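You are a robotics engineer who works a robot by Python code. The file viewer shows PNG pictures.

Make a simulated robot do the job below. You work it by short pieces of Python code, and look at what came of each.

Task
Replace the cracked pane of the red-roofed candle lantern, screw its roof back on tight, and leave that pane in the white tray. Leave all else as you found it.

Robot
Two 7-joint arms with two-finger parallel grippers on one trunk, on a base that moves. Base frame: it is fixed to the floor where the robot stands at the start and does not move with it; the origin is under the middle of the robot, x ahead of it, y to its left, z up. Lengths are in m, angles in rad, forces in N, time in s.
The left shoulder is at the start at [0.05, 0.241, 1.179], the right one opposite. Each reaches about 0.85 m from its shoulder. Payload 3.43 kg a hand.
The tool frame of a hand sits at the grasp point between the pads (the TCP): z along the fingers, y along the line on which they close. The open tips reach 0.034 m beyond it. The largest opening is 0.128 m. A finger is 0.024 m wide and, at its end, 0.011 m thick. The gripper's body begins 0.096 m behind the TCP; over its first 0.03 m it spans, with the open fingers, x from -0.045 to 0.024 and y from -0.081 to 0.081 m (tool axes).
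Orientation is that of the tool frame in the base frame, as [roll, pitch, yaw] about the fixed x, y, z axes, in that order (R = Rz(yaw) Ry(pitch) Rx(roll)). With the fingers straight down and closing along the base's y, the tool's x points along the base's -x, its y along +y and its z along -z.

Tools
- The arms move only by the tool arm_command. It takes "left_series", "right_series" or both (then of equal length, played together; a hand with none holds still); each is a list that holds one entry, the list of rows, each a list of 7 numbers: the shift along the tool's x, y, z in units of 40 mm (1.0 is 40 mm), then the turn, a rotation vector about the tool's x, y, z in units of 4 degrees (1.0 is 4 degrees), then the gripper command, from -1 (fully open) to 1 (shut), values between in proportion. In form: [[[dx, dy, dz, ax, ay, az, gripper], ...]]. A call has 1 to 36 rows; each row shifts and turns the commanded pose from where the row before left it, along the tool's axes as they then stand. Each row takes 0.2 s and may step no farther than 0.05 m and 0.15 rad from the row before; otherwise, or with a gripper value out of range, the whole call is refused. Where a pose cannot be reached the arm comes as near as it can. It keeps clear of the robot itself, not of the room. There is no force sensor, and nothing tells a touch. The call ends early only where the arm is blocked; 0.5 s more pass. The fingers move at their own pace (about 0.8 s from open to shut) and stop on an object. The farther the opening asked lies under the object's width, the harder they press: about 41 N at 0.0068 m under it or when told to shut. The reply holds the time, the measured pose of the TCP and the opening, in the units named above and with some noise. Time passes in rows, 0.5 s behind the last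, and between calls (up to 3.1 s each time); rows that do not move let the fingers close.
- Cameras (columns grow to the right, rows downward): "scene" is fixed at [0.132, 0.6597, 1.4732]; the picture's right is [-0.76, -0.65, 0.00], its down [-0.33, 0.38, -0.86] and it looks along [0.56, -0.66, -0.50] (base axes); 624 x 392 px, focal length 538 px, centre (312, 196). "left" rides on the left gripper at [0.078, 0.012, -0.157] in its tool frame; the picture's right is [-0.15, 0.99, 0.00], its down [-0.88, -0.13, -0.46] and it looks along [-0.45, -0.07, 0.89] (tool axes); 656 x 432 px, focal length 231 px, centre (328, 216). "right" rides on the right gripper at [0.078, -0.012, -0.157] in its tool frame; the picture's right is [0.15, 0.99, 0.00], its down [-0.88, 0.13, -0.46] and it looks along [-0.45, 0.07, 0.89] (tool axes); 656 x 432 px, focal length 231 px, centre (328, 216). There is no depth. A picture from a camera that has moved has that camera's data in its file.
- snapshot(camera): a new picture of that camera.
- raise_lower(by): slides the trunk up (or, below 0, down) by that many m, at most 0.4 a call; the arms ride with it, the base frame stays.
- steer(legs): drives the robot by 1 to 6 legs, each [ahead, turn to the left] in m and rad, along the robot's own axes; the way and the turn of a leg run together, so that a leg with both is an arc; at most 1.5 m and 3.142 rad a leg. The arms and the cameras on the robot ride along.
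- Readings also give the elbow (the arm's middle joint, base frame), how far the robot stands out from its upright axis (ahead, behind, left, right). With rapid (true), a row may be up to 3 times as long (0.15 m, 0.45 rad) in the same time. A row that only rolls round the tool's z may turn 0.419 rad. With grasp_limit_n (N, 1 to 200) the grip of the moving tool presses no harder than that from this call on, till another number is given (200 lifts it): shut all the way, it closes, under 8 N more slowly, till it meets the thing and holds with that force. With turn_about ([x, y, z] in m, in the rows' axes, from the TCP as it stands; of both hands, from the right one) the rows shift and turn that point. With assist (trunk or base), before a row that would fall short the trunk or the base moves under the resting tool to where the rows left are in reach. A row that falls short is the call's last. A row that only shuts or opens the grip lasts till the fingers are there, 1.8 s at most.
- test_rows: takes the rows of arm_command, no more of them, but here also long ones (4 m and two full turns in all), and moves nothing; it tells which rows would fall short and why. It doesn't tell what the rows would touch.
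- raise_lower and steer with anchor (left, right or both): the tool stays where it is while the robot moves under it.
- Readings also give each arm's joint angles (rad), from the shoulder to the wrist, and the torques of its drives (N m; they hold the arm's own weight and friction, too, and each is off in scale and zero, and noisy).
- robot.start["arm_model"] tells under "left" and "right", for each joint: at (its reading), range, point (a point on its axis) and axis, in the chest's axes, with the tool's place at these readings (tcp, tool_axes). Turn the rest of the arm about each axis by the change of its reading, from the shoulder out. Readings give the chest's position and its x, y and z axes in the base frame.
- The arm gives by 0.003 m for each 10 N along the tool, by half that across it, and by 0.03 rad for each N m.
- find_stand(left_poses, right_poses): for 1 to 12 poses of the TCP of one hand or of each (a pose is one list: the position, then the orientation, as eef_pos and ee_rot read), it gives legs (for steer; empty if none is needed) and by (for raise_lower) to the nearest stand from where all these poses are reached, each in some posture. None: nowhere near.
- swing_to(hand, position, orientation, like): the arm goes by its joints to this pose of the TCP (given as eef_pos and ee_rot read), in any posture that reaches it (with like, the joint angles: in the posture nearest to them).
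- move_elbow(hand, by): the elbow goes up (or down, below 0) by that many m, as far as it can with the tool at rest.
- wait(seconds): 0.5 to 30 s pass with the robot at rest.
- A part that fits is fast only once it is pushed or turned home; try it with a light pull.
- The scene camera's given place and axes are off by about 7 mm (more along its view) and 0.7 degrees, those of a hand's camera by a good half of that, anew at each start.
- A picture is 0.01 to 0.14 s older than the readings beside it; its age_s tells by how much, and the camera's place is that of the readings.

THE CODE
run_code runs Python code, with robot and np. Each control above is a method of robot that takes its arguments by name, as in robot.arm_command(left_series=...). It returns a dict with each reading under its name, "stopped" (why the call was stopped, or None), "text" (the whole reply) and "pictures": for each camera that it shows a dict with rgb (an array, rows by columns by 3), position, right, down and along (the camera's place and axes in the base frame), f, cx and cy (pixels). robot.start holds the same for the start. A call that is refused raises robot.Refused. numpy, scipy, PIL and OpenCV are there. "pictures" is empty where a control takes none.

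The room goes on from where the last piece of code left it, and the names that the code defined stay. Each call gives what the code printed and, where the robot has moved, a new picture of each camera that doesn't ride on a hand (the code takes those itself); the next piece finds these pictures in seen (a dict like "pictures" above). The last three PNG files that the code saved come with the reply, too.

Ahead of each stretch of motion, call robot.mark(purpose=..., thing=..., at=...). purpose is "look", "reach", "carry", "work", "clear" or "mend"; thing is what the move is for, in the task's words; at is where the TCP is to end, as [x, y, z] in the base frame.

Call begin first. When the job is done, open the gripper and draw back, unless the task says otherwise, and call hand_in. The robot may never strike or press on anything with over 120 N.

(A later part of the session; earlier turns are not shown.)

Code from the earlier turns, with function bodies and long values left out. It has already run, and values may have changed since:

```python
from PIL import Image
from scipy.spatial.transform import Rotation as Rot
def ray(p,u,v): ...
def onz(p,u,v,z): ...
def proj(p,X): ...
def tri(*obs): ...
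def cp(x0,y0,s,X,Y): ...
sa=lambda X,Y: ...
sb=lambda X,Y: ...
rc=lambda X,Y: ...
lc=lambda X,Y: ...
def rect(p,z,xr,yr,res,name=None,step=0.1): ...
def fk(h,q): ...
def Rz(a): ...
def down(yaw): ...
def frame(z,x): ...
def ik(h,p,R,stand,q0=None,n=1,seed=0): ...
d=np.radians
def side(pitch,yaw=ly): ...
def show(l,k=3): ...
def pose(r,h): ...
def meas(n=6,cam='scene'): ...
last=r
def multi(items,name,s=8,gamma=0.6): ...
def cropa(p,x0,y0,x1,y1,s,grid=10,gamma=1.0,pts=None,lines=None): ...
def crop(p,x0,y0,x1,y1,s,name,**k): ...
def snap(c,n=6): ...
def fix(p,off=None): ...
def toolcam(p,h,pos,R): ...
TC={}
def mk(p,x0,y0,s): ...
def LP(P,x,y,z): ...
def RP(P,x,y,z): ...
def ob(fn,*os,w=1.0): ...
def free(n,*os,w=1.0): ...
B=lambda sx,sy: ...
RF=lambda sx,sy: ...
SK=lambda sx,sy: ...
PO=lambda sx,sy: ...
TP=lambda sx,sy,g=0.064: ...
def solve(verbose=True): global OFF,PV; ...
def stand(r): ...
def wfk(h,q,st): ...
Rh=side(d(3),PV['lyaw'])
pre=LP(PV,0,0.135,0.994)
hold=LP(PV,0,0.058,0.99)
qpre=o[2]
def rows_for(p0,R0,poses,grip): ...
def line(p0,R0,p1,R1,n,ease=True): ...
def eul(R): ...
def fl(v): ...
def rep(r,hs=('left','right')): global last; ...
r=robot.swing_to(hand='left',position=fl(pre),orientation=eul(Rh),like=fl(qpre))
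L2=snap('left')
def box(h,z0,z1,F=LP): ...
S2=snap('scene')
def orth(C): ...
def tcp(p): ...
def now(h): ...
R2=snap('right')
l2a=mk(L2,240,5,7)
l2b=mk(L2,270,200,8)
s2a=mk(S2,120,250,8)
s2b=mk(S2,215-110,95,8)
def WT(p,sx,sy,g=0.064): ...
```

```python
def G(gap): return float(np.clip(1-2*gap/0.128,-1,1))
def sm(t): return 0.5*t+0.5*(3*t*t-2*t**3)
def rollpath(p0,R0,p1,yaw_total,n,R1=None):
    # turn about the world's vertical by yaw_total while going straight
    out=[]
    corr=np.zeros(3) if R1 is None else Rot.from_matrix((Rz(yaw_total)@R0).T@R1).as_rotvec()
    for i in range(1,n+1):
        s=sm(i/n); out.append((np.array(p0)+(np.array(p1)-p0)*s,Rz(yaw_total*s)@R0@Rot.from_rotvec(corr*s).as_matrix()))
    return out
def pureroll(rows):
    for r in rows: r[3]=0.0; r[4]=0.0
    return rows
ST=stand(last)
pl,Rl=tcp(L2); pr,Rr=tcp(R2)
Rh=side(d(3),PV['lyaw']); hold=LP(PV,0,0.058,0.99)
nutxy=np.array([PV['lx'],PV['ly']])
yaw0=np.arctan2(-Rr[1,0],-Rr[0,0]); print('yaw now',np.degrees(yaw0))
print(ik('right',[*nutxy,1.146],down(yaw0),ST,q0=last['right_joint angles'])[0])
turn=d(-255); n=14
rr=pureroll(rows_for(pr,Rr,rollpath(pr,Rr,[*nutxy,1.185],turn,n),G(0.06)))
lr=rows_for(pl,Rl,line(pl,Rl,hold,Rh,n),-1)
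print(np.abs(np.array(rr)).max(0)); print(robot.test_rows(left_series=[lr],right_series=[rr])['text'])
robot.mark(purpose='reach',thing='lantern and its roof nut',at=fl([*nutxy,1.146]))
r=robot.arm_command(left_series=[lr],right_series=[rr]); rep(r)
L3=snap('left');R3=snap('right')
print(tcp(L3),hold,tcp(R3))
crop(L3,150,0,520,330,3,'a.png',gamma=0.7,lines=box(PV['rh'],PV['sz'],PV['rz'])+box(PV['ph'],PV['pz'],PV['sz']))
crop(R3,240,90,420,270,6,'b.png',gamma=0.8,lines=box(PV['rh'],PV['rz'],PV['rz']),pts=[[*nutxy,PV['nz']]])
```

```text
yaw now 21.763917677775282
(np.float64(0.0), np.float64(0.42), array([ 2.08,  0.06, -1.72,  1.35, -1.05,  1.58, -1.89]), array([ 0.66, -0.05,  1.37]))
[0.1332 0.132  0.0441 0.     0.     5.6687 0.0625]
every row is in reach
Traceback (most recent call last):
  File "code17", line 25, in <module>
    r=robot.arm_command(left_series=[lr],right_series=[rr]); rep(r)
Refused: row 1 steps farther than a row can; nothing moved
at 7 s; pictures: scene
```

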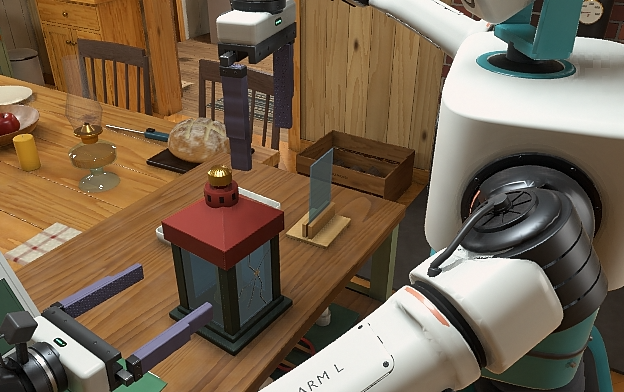

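```python
n=18
rr=pureroll(rows_for(pr,Rr,rollpath(pr,Rr,[*nutxy,1.185],turn,n),G(0.06)))
lr=rows_for(pl,Rl,line(pl,Rl,hold,Rh,n),-1)
robot.mark(purpose='reach',thing='lantern and its roof nut',at=fl([*nutxy,1.146]))
r=robot.arm_command(left_series=[lr],right_series=[rr],rapid=True); rep(r)
L3=snap('left');R3=snap('right')
print(tcp(L3),hold,tcp(R3))
crop(L3,150,0,520,330,3,'a.png',gamma=0.7,lines=box(PV['rh'],PV['sz'],PV['rz'])+box(PV['ph'],PV['pz'],PV['sz']))
crop(R3,240,90,420,270,6,'b.png',gamma=0.8,lines=box(PV['rh'],PV['rz'],PV['rz']),pts=[[*nutxy,PV['nz']]])
```

```text
t 11.1 stopped None chest z 1.2183
  left [0.65, 0.3077, 0.9911] [-3.1, -1.519, -1.531] gap 0.1279 
    q [0.934, 0.728, -1.208, 1.227, -0.426, 1.401, -1.798] tau [9.47, 2.86, 6.27, 4.12, 1.32, 0.21, 0.04]
  right [0.6535, 0.2508, 1.1838] [3.14, 0.003, -0.931] gap 0.0598 
    q [2.457, -0.08, -2.164, 1.269, -0.515, 1.414, 2.278] tau [11.51, 4.64, 2.95, -4.77, -0.21, -0.13, -0.18]
(array([0.6499, 0.308 , 0.9892]), array([[ 0.0012, -0.9966,  0.0825],
       [-0.0533, -0.0825, -0.9952],
       [ 0.9986, -0.0033, -0.0532]])) [0.6501 0.3077 0.99  ] (array([0.6536, 0.2505, 1.1859]), array([[ 0.5969, -0.8023, -0.003 ],
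       [-0.8023, -0.5969,  0.002 ],
       [-0.0034,  0.0012, -1.    ]]))
at 11 s; pictures: scene, a.png, b.png
```

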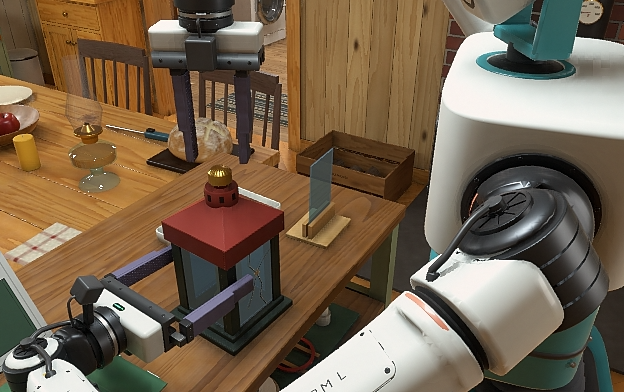

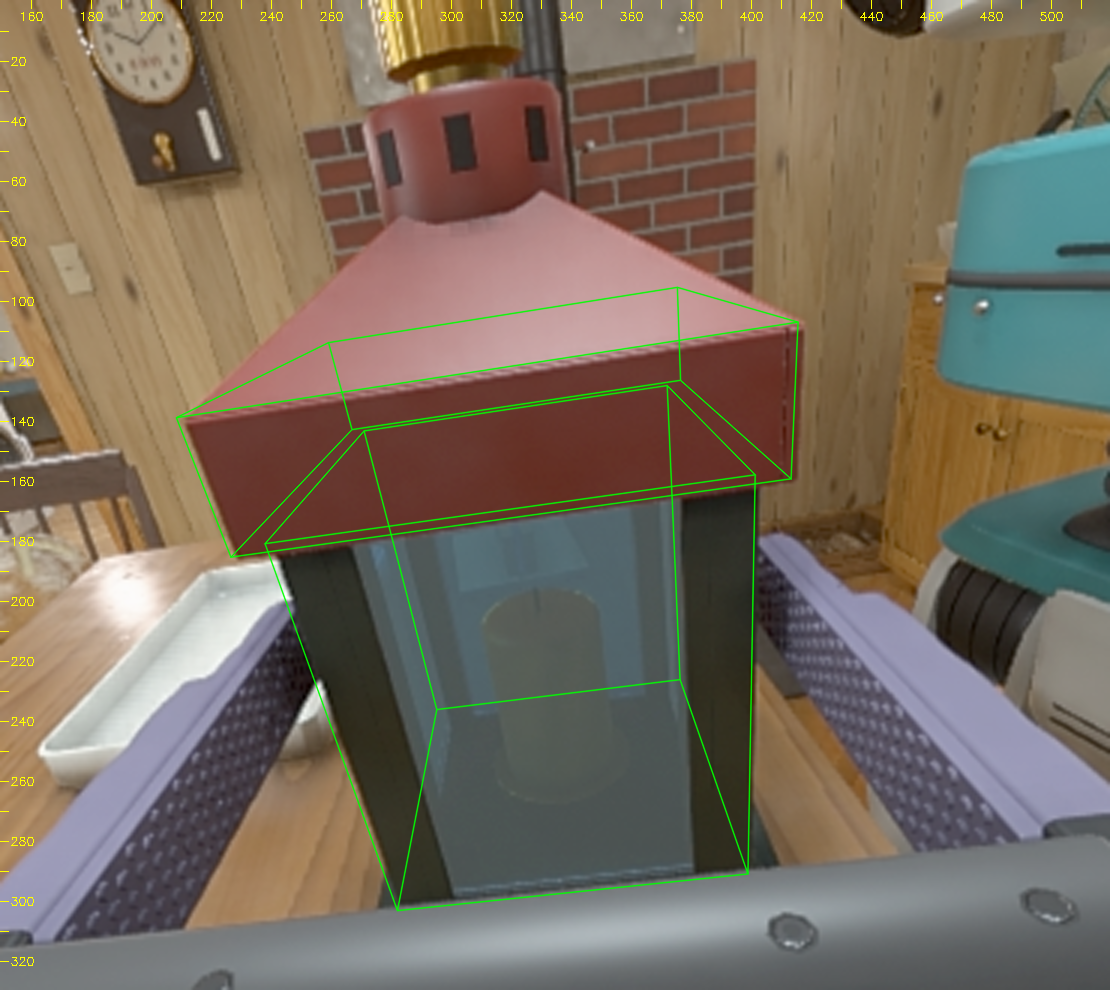

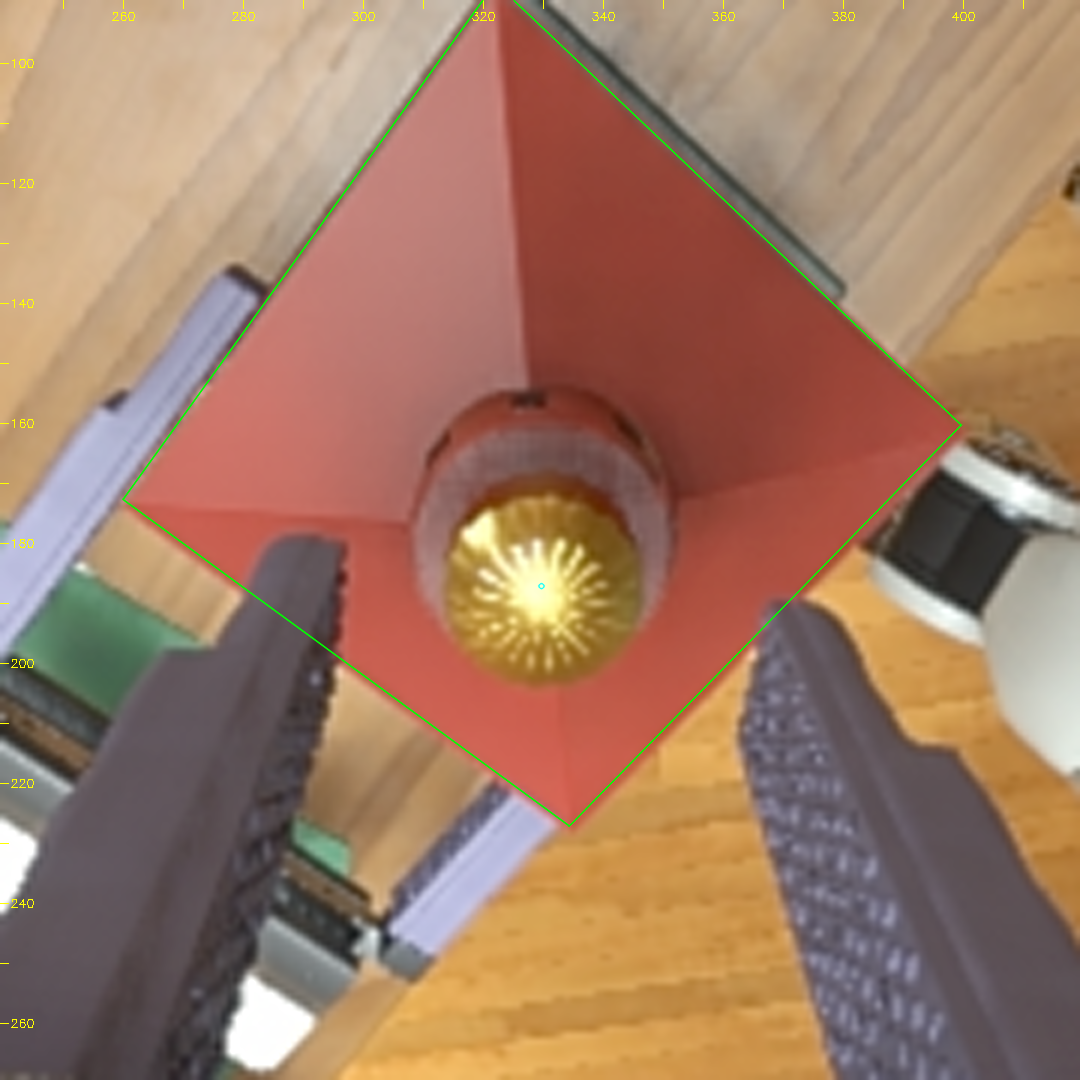

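```python
l3=mk(L3,150,0,3); r3=mk(R3,240,90,6)
ob(RF(1,1),l3(181,421),r3(124,503)); ob(RF(-1,1),l3(803,323),r3(572,832)); ob(SK(1,1),l3(235,559)); ob(SK(-1,1),l3(796,479)); ob(RF(-1,-1),r3(964,428))
ob(lambda P:LP(P,0,0,P['nz']),r3(543,591))
ob(lambda P:LP(P,0,0,P['cz']),l3(458,101),w=.4)
ob(TP(1,-1,.03),(TC['right'],)+r3(346,544)[1:]); ob(TP(1,1,.03),(TC['right'],)+r3(764,606)[1:],w=.6); ob(TP(-1,1,.03),(TC['right'],)+r3(738,735)[1:],w=.6)
solve()
def intool(p,X):
    a,R=tcp(p); return R.T@(np.array(X)-a)
print('nut in right tool',intool(R3,LP(PV,0,0,PV['nz'])))
print('posts in left tool',intool(L3,LP(PV,PV['ph'],.048,.99)),intool(L3,LP(PV,-PV['ph'],.048,.99)))
# nut diameter
a=onz(fix(R3),*r3(445,591)[1:],PV['nz']);b=onz(fix(R3),*r3(642,591)[1:],PV['nz']);print(np.linalg.norm(a-b))
```

```text
lx=0.6545(0.2) ly=0.2499(0.3) lyaw=0.0786(3.4) bh=0.0688(0.3) bz=0.8879(0.7) rh=0.0613(0.1) rz=1.0576(0.3) sz=1.0274(0.3) ph=0.0554(0.3) pz=0.9016(0.5) nz=1.1310(0.5) cz=1.1088(0.5) tx=0.0113(0.1) tz=0.0338(0.4) rx=-0.0001(0.2) ry=0.0001(0.3) ryaw=0.0038(3.6) crack_x=0.6034(0.8) crack_y=0.2387(0.6) crack_z=0.9750(0.9) s1_x=0.6454(0.9) s1_y=0.0229(0.8) s1_z=0.8853(1.3) s2_x=0.6694(1.0) s2_y=-0.0845(1.2) s2_z=0.8842(1.6) s3_x=0.7318(1.3) s3_y=0.0424(1.2) s3_z=0.8852(1.8) g1_x=0.6885(1.0) g1_y=0.0198(1.0) g1_z=1.0373(1.3) g2_x=0.7059(1.4) g2_y=-0.0636(1.8) g2_z=1.0391(2.0)
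{'scene': array([-0.0048, -0.0011,  0.001 , -0.0047,  0.0016, -0.0073]), 'left': array([-0.0003, -0.0048,  0.0034, -0.0039,  0.0078, -0.0043]), 'right': array([-0.0028,  0.0002,  0.0033,  0.0021,  0.0015,  0.009 ])}
rms 0.36026355713043434
  big 57 left [250.5 199.5] [ 1.1842 -0.0801]
  big 59 left [257.6 222.2] [ 1.2344 -0.19  ]
  big 70 left [284.6 268.6] [0.161  0.9206]
  big 71 left [396.9 255.8] [0.1615 1.1125]
nut in right tool [ 0.0011 -0.0004  0.0549]
posts in left tool [ 0.0012 -0.0553  0.0104] [0.0015 0.0554 0.0099]
0.03128868028292005
at 11 s; pictures: none, as the robot has not moved
```

```python
nutxy=np.array([PV['lx'],PV['ly']])
def yawof(R): return np.arctan2(-R[1,0],-R[0,0])
pr,Rr=tcp(R3); n=7
rr=rows_for(pr,Rr,line(pr,Rr,[*nutxy,1.146],down(yawof(Rr)),n),G(0.05))
lr=[[0,0,0,0,0,0,1.0]]*n
robot.mark(purpose='reach',thing='lantern and its roof nut',at=fl([*nutxy,1.146]))
r=robot.arm_command(left_series=[lr],right_series=[rr],grasp_limit_n=30); rep(r)
L4=snap('left');R4=snap('right')
print(tcp(L4),tcp(R4))
crop(L4,150,0,520,330,3,'a.png',gamma=0.7,lines=box(PV['rh'],PV['sz'],PV['rz'])+box(PV['ph'],PV['pz'],PV['sz']))
crop(R4,240,90,420,270,6,'b.png',gamma=0.8,lines=box(PV['rh'],PV['rz'],PV['rz']),pts=[[*nutxy,PV['nz']]])
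```

```text
t 13.3 stopped None chest z 1.2183
  left [0.6496, 0.3077, 0.9903] [-3.125, -1.517, -1.509] gap 0.1118 
    q [0.935, 0.724, -1.208, 1.22, -0.428, 1.408, -1.798] tau [10.32, 2.3, 6.81, 3.22, 1.65, -0.58, 0.01]
  right [0.6544, 0.2502, 1.1448] [3.14, 0.003, -0.931] gap 0.0497 
    q [2.416, -0.08, -2.192, 1.349, -0.548, 1.307, 2.304] tau [12.71, 4.59, 3.03, -5.72, -0.12, -0.07, -0.2]
(array([0.649 , 0.3083, 0.9907]), array([[ 0.0036, -0.997 ,  0.077 ],
       [-0.053 , -0.0771, -0.9956],
       [ 0.9986, -0.0005, -0.0532]])) (array([0.6551, 0.2521, 1.1434]), array([[ 0.597 , -0.8022, -0.0029],
       [-0.8022, -0.597 ,  0.0011],
       [-0.0027,  0.0017, -1.    ]]))
at 13 s; pictures: scene, a.png, b.png
```

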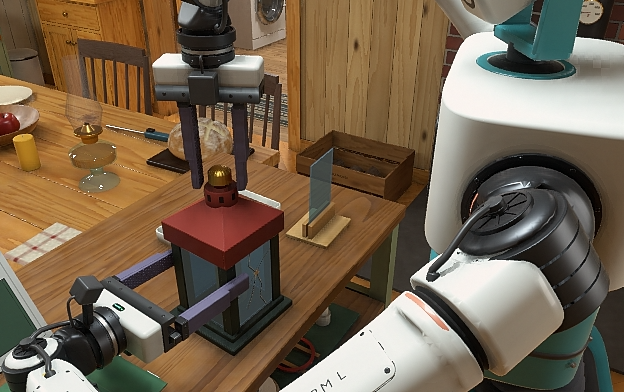

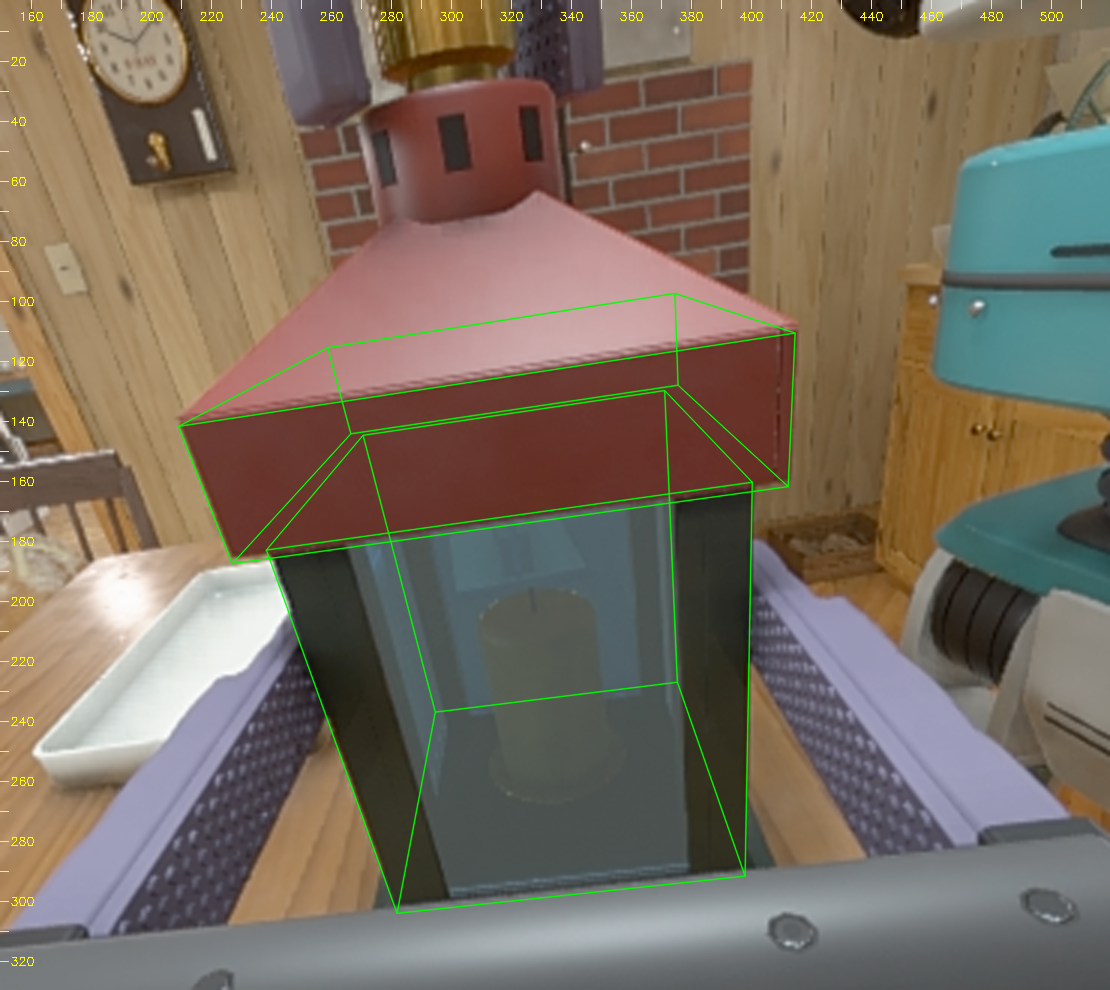

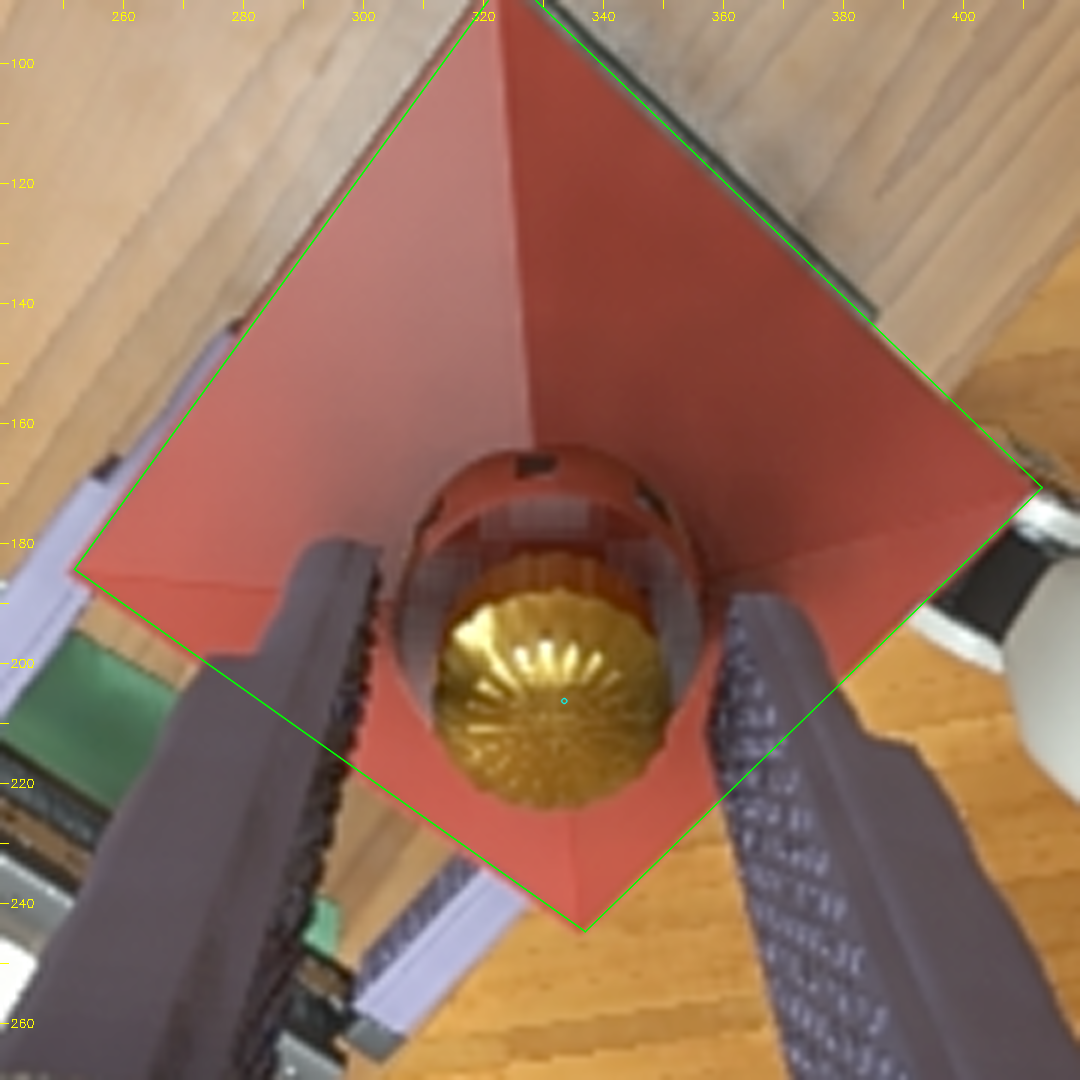

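```python
def circ(c,r,z,n=40): return [[c[0]+r*np.cos(t),c[1]+r*np.sin(t),z] for t in np.linspace(0,2*np.pi,n+1)]
def tips(p,R,gap):
    return [[p+R@np.array([a*0.0115,s*(gap/2+b*0.011),0.034]) for a,b in [(-1,0),(1,0),(1,1),(-1,1),(-1,0)]] for s in (-1,1)]
L4c=dict(L4); L4c['position']=L4['position']+np.array([0,0,-0.0012])
a=cropa(L4c,230,0,370,80,8,gamma=0.7,lines=[circ(nutxy,0.0225,PV['cz'])]+tips(np.array([*nutxy,1.145]),tcp(R4)[1],0.05))
b=cropa(L4c,230,0,370,80,8,gamma=0.7)
Image.fromarray(np.concatenate([a,b],0)).save('a.png')
S4=snap('scene')
crop(S4,180,140,260,215,10,'b.png',gamma=0.7,lines=[circ(nutxy,0.0225,PV['cz'])]+tips(np.array([*nutxy,1.145]),tcp(R4)[1],0.05))
```

```text
at 13 s; pictures: a.png, b.png
```

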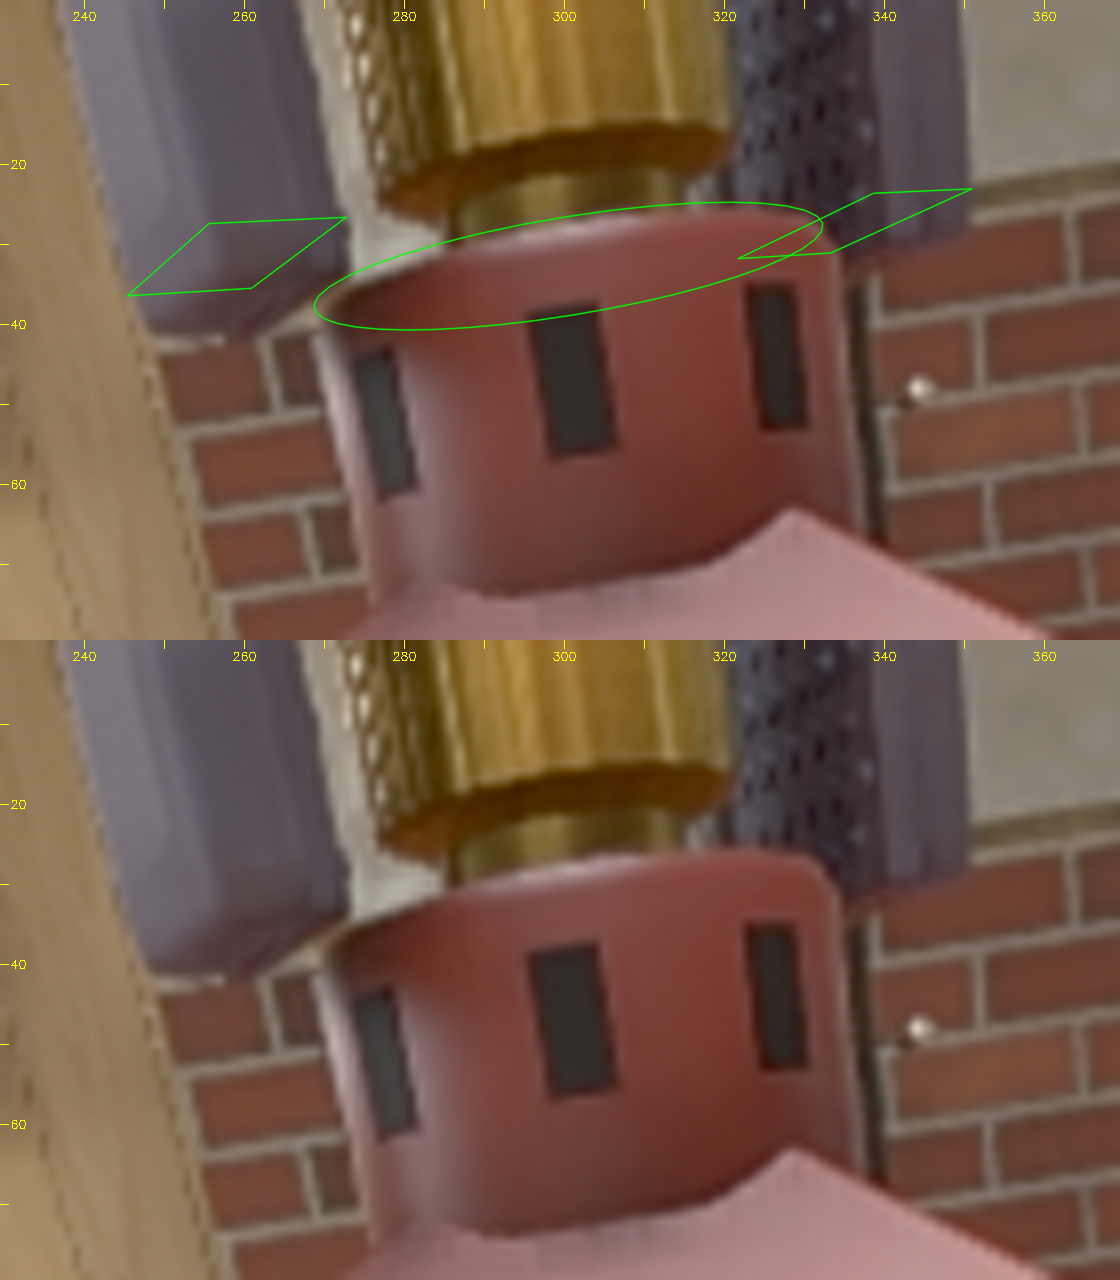

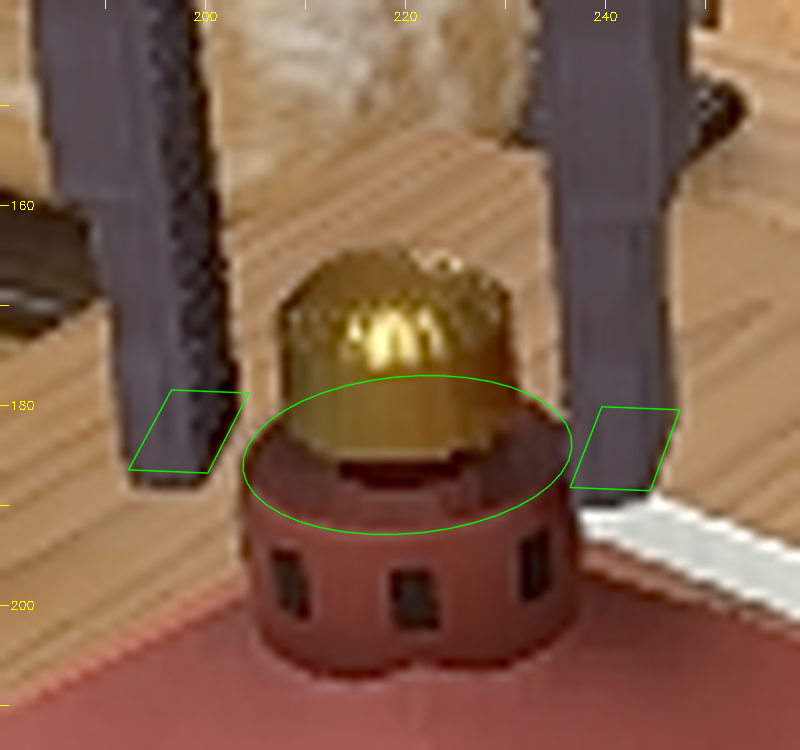

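```python
robot.mark(purpose='work',thing='roof nut of the lantern',at=fl([*nutxy,1.150]))
r=robot.arm_command(right_series=[[[0,0,-0.125,0,0,0,G(0.05)],[0,0,0,0,0,0,G(0.05)],[0,0,0,0,0,0,1.0]]],grasp_limit_n=200); rep(r,['right'])
L5=snap('left',3);R5=snap('right',3)
def roll(total,g=1.0,first=(1.5,3.0),top=5.5):
    # total in degrees about the world's z (counter-clockwise > 0); rows about the tool's z
    u=abs(total)/4; rows=[]
    head=list(first); tail=[3.0]
    mid=u-sum(head)-sum(tail)
    if mid<=0:
        k=int(np.ceil(u/2.0)); st=[u/k]*k
    else:
        k=int(np.ceil(mid/top)); st=head+[mid/k]*k+tail
    return [[0,0,0,0,0,float(-np.sign(total)*s),g] for s in st]
if 0.027<r['right_finger_gap']<0.035:
    r=robot.arm_command(right_series=[roll(90,first=(1,1.5,2.5),top=4.5)]); rep(r)
L6=snap('left',3);R6=snap('right',3)
Image.fromarray(np.concatenate([cropa(L5,200,0,430,190,4,gamma=0.7),cropa(L6,200,0,430,190,4,gamma=0.7)],1)).save('a.png')
Image.fromarray(np.concatenate([cropa(R5,240,90,420,270,4,gamma=0.8),cropa(R6,240,90,420,270,4,gamma=0.8)],1)).save('b.png')
```

```text
t 14.7 stopped None chest z 1.2183
  right [0.6539, 0.2506, 1.1491] [3.141, -0.006, -0.931] gap 0.0304 
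    q [2.424, -0.084, -2.189, 1.339, -0.546, 1.323, 2.304] tau [12.01, 4.68, 3.22, -4.68, -0.03, -0.2, -0.14]
t 16.7 stopped None chest z 1.2187
  left [0.6496, 0.3077, 0.9903] [-3.125, -1.517, -1.509] gap 0.1118 
    q [0.935, 0.724, -1.208, 1.218, -0.428, 1.41, -1.799] tau [10.51, 1.96, 6.89, 3.34, 1.72, -0.58, 0.0]
  right [0.6539, 0.2502, 1.1494] [3.138, -0.001, 0.64] gap 0.0304 
    q [2.224, 0.021, -1.901, 1.34, -0.864, 1.473, 0.909] tau [12.43, 3.57, 5.19, -4.31, -0.4, -0.67, -0.2]
at 17 s; pictures: scene, a.png, b.png
```

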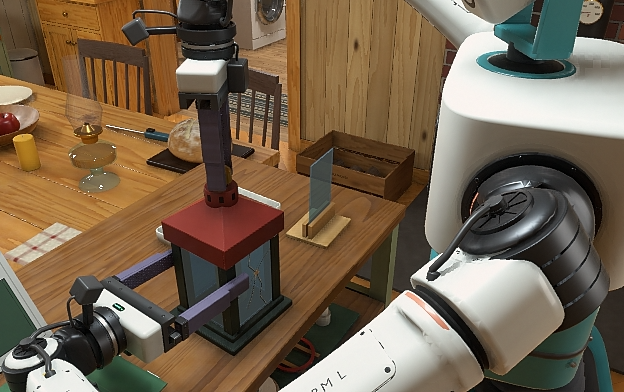

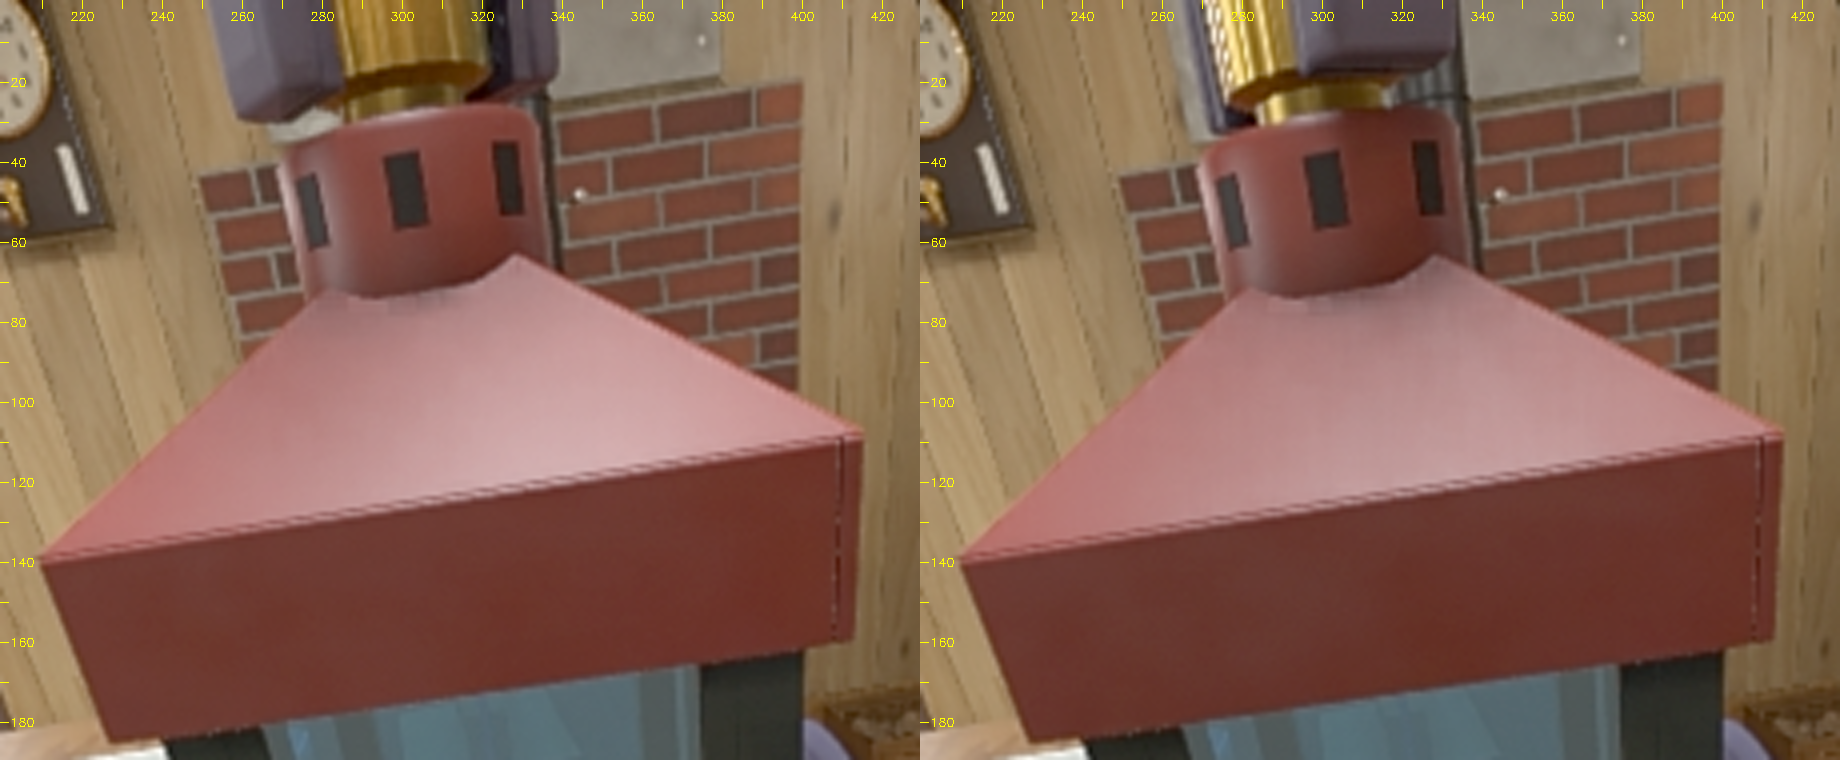

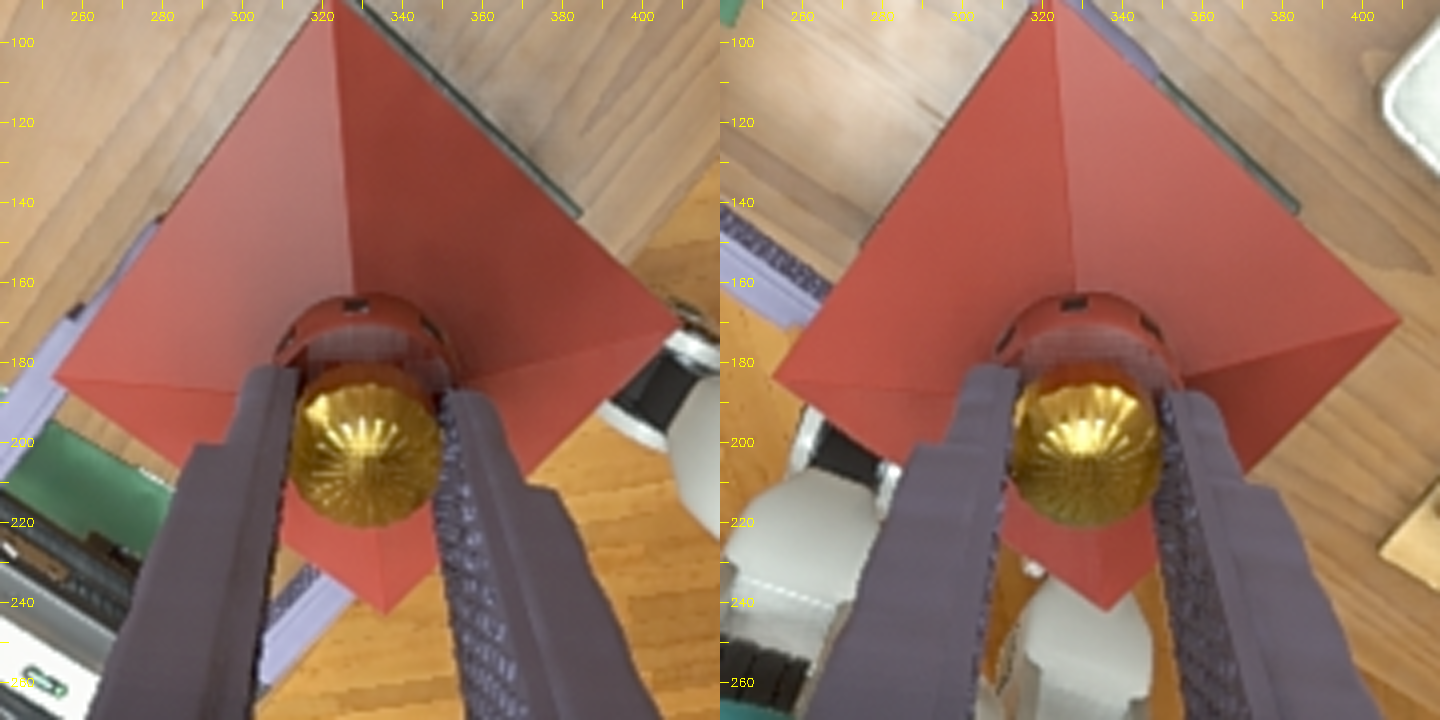

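```python
rows=[[0,0,-0.025,0,0,-2.0,1.0]]+roll(202,first=(4,))
print(robot.test_rows(right_series=[rows])['text'])
r=robot.arm_command(right_series=[rows]); rep(r)
L7=snap('left',4);R7=snap('right',3)
Image.fromarray(np.concatenate([cropa(p,250,0,350,80,6,gamma=0.7) for p in (L4,L6,L7)],1)).save('a.png')
Image.fromarray(np.concatenate([cropa(R6,240,90,420,270,4,gamma=0.8),cropa(R7,240,90,420,270,4,gamma=0.8)],1)).save('b.png')
```

```text
every row is in reach
t 19.4 stopped None chest z 1.2205
  left [0.6496, 0.3077, 0.9903] [-3.125, -1.517, -1.509] gap 0.1118 
    q [0.934, 0.724, -1.208, 1.218, -0.428, 1.408, -1.799] tau [10.29, 2.13, 6.8, 3.07, 1.68, -0.66, 0.02]
  right [0.654, 0.2509, 1.1523] [-3.141, -0.001, -1.974] gap 0.0304 
    q [1.902, 0.059, -1.463, 1.342, -1.272, 1.763, -2.599] tau [13.95, 1.16, 5.85, -1.49, 0.07, -0.15, -0.19]
at 19 s; pictures: scene, a.png, b.png
```

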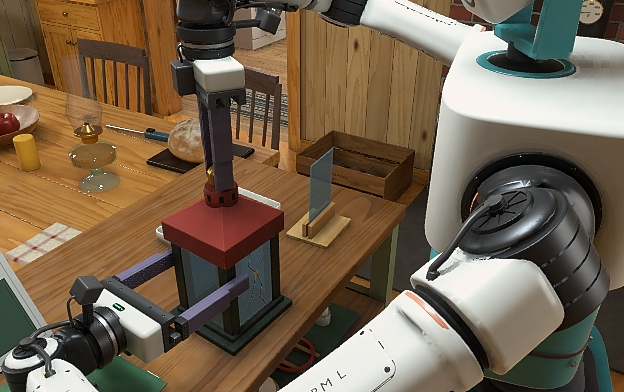

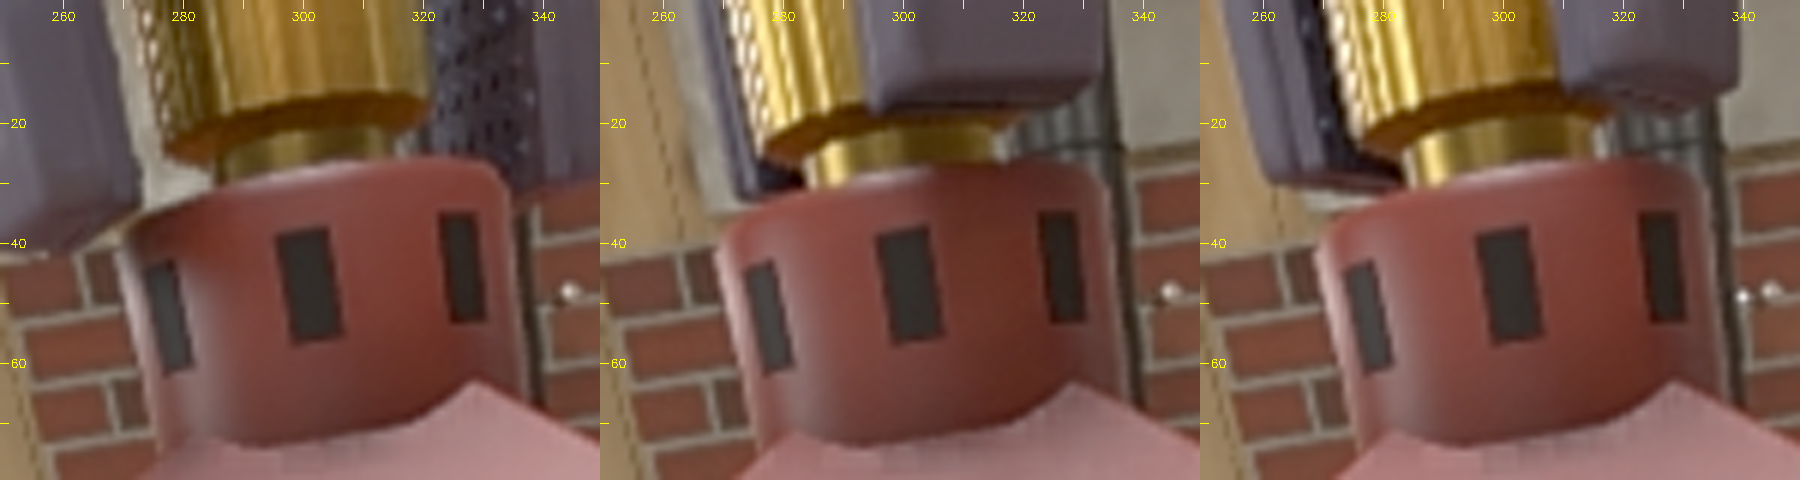

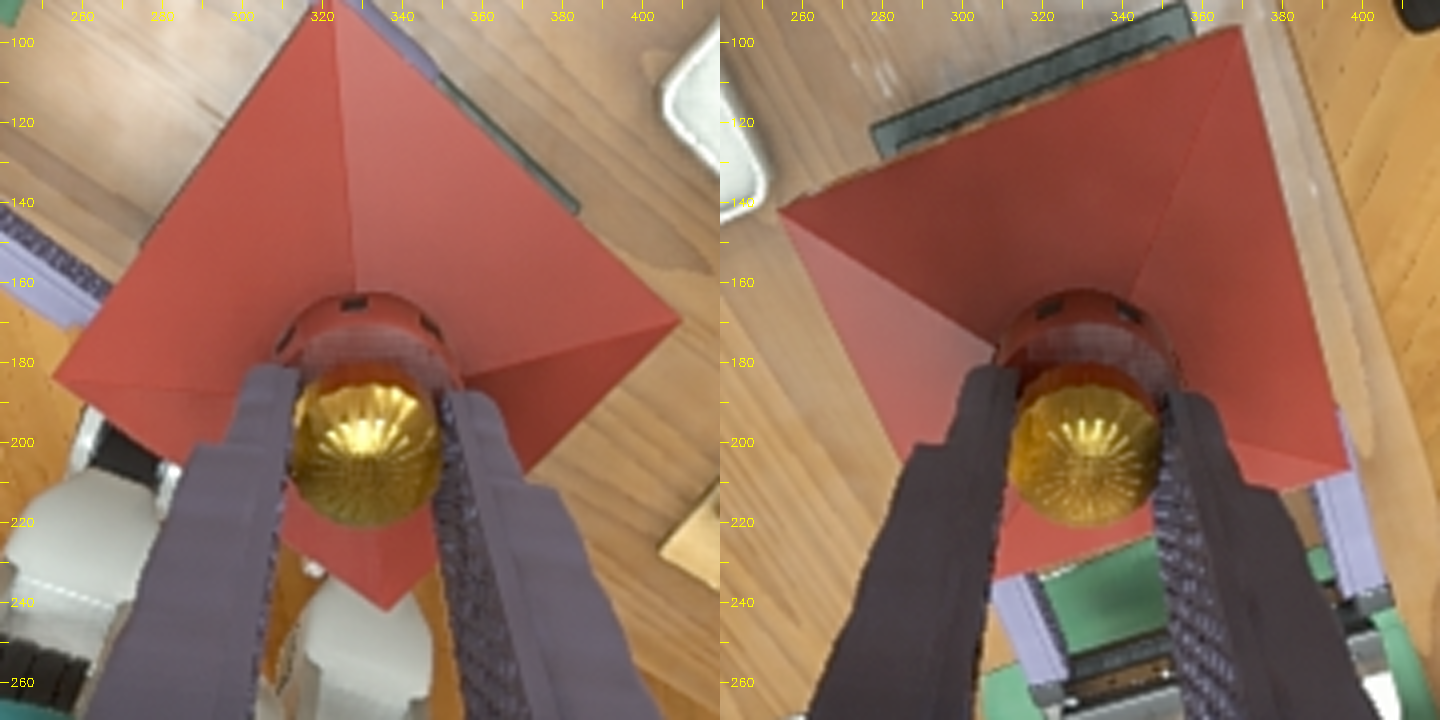

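```python
r=robot.arm_command(right_series=[[[0,0,-0.075,0,0,0,1.0]]]); rep(r)
L8=snap('left',4)
Image.fromarray(np.concatenate([cropa(p,200,0,430,200,4,gamma=0.7) for p in (L7,L8)],1)).save('a.png')
```

```text
t 19.8 stopped None chest z 1.2204
  left [0.6496, 0.3077, 0.9903] [-3.125, -1.517, -1.509] gap 0.1118 
    q [0.934, 0.724, -1.208, 1.22, -0.428, 1.408, -1.799] tau [10.37, 2.49, 7.05, 3.09, 1.61, -0.93, 0.02]
  right [0.654, 0.2509, 1.1523] [-3.141, -0.001, -1.974] gap 0.0304 
    q [1.902, 0.059, -1.463, 1.342, -1.272, 1.765, -2.599] tau [16.78, 2.16, 7.88, -2.1, 0.07, -0.18, -0.1]
at 20 s; pictures: scene, a.png
```

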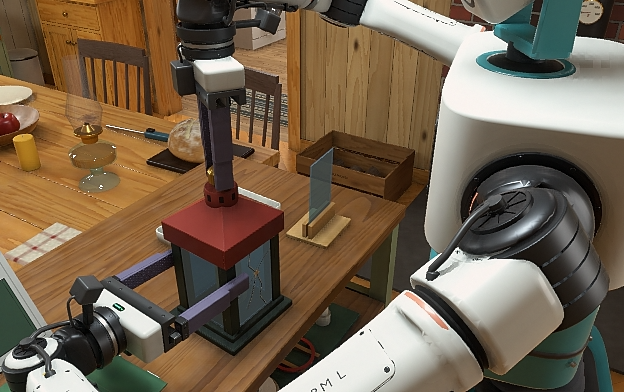

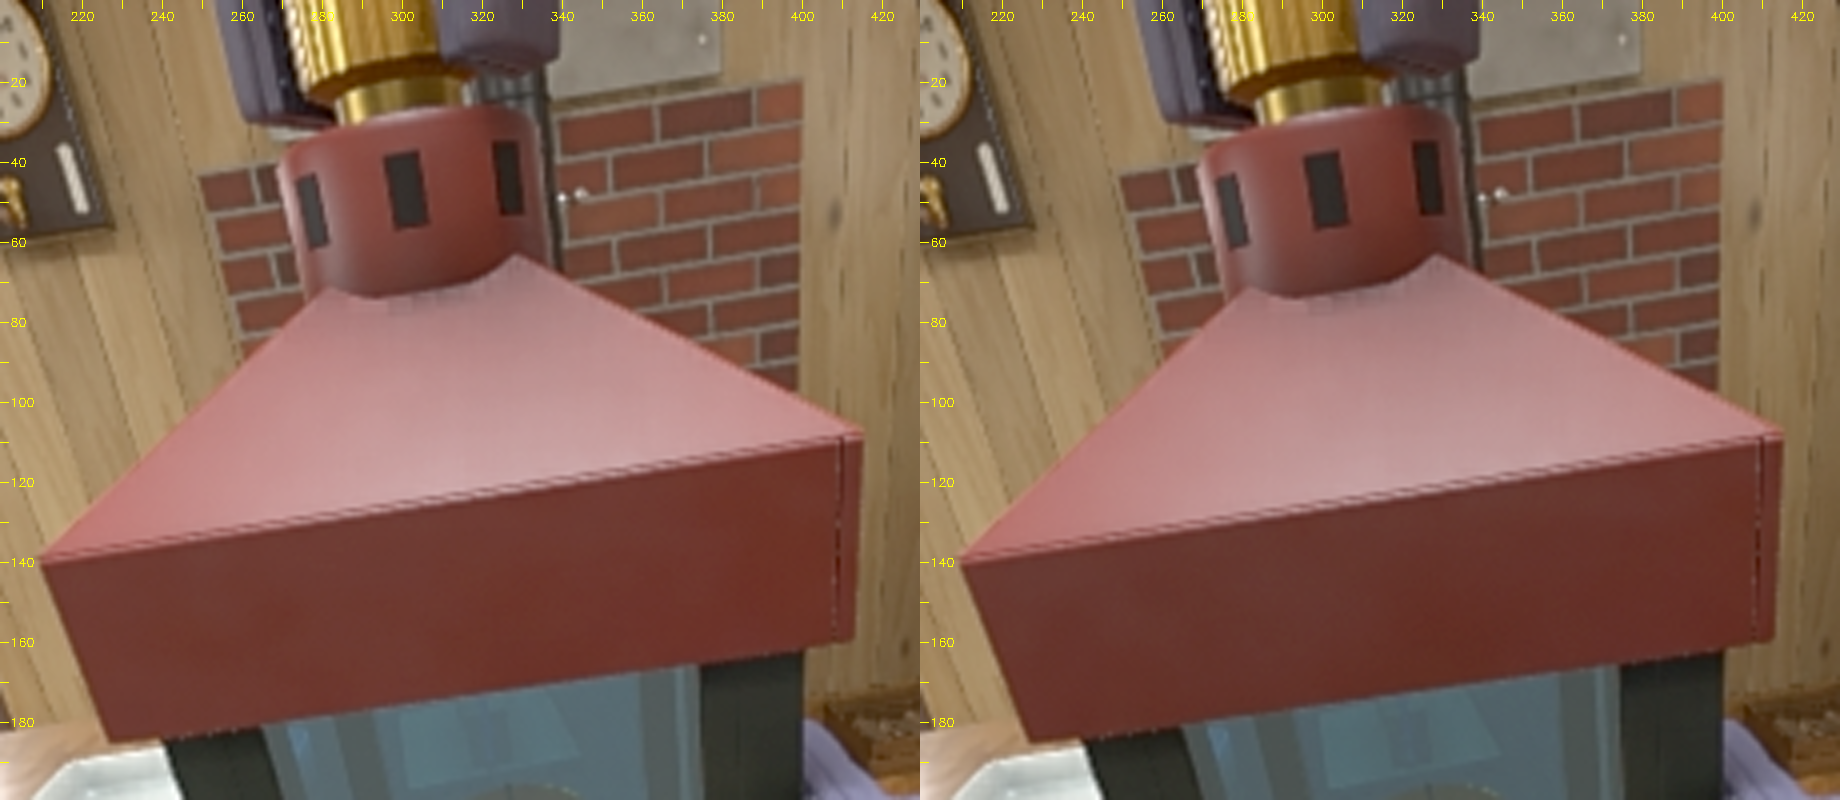

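```python
go=G(0.044)
rows=[[0,0,0.0625,0,0,0,go],[0,0,0,0,0,0,go]]+roll(-320,g=go,first=(2,4),top=5.9)+[[0,0,0,0,0,0,1.0]]
print(len(rows),robot.test_rows(right_series=[rows])['text'])
r=robot.arm_command(right_series=[rows]); rep(r,['right'])
rows=[[0,0,-0.05,0,0,-2.0,1.0]]+roll(152,first=(4,),top=5.9)[:-1]+[[0,0,-0.025,0,0,-2.0,1.0]]+roll(164,first=(4,),top=5.9)
print(sum(x[5] for x in rows)*4,robot.test_rows(right_series=[rows])['text'])
r=robot.arm_command(right_series=[rows]); rep(r)
L9=snap('left',4)
Image.fromarray(np.concatenate([cropa(p,200,0,430,200,4,gamma=0.7) for p in (L8,L9)],1)).save('a.png')
```

```text
19 every row is in reach
t 24.7 stopped None chest z 1.2208
  right [0.6539, 0.2497, 1.1526] [-3.136, 0.0, -1.283] gap 0.0299 
    q [2.461, -0.101, -2.236, 1.346, -0.485, 1.297, 2.618] tau [10.63, 4.31, 2.83, -4.33, 0.08, -0.19, -0.28]
-320.0 every row is in reach
t 28.5 stopped None chest z 1.2202
  left [0.6497, 0.3077, 0.9903] [-3.125, -1.517, -1.509] gap 0.1118 
    q [0.935, 0.726, -1.208, 1.222, -0.428, 1.407, -1.798] tau [10.35, 2.19, 6.99, 2.78, 1.75, -0.76, -0.01]
  right [0.6549, 0.2502, 1.1522] [-3.14, 0.001, -1.975] gap 0.0299 
    q [1.906, 0.059, -1.456, 1.339, -1.272, 1.772, -2.595] tau [14.96, 1.64, 7.41, -2.07, -0.12, -0.06, -0.19]
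at 28 s; pictures: scene, a.png
```

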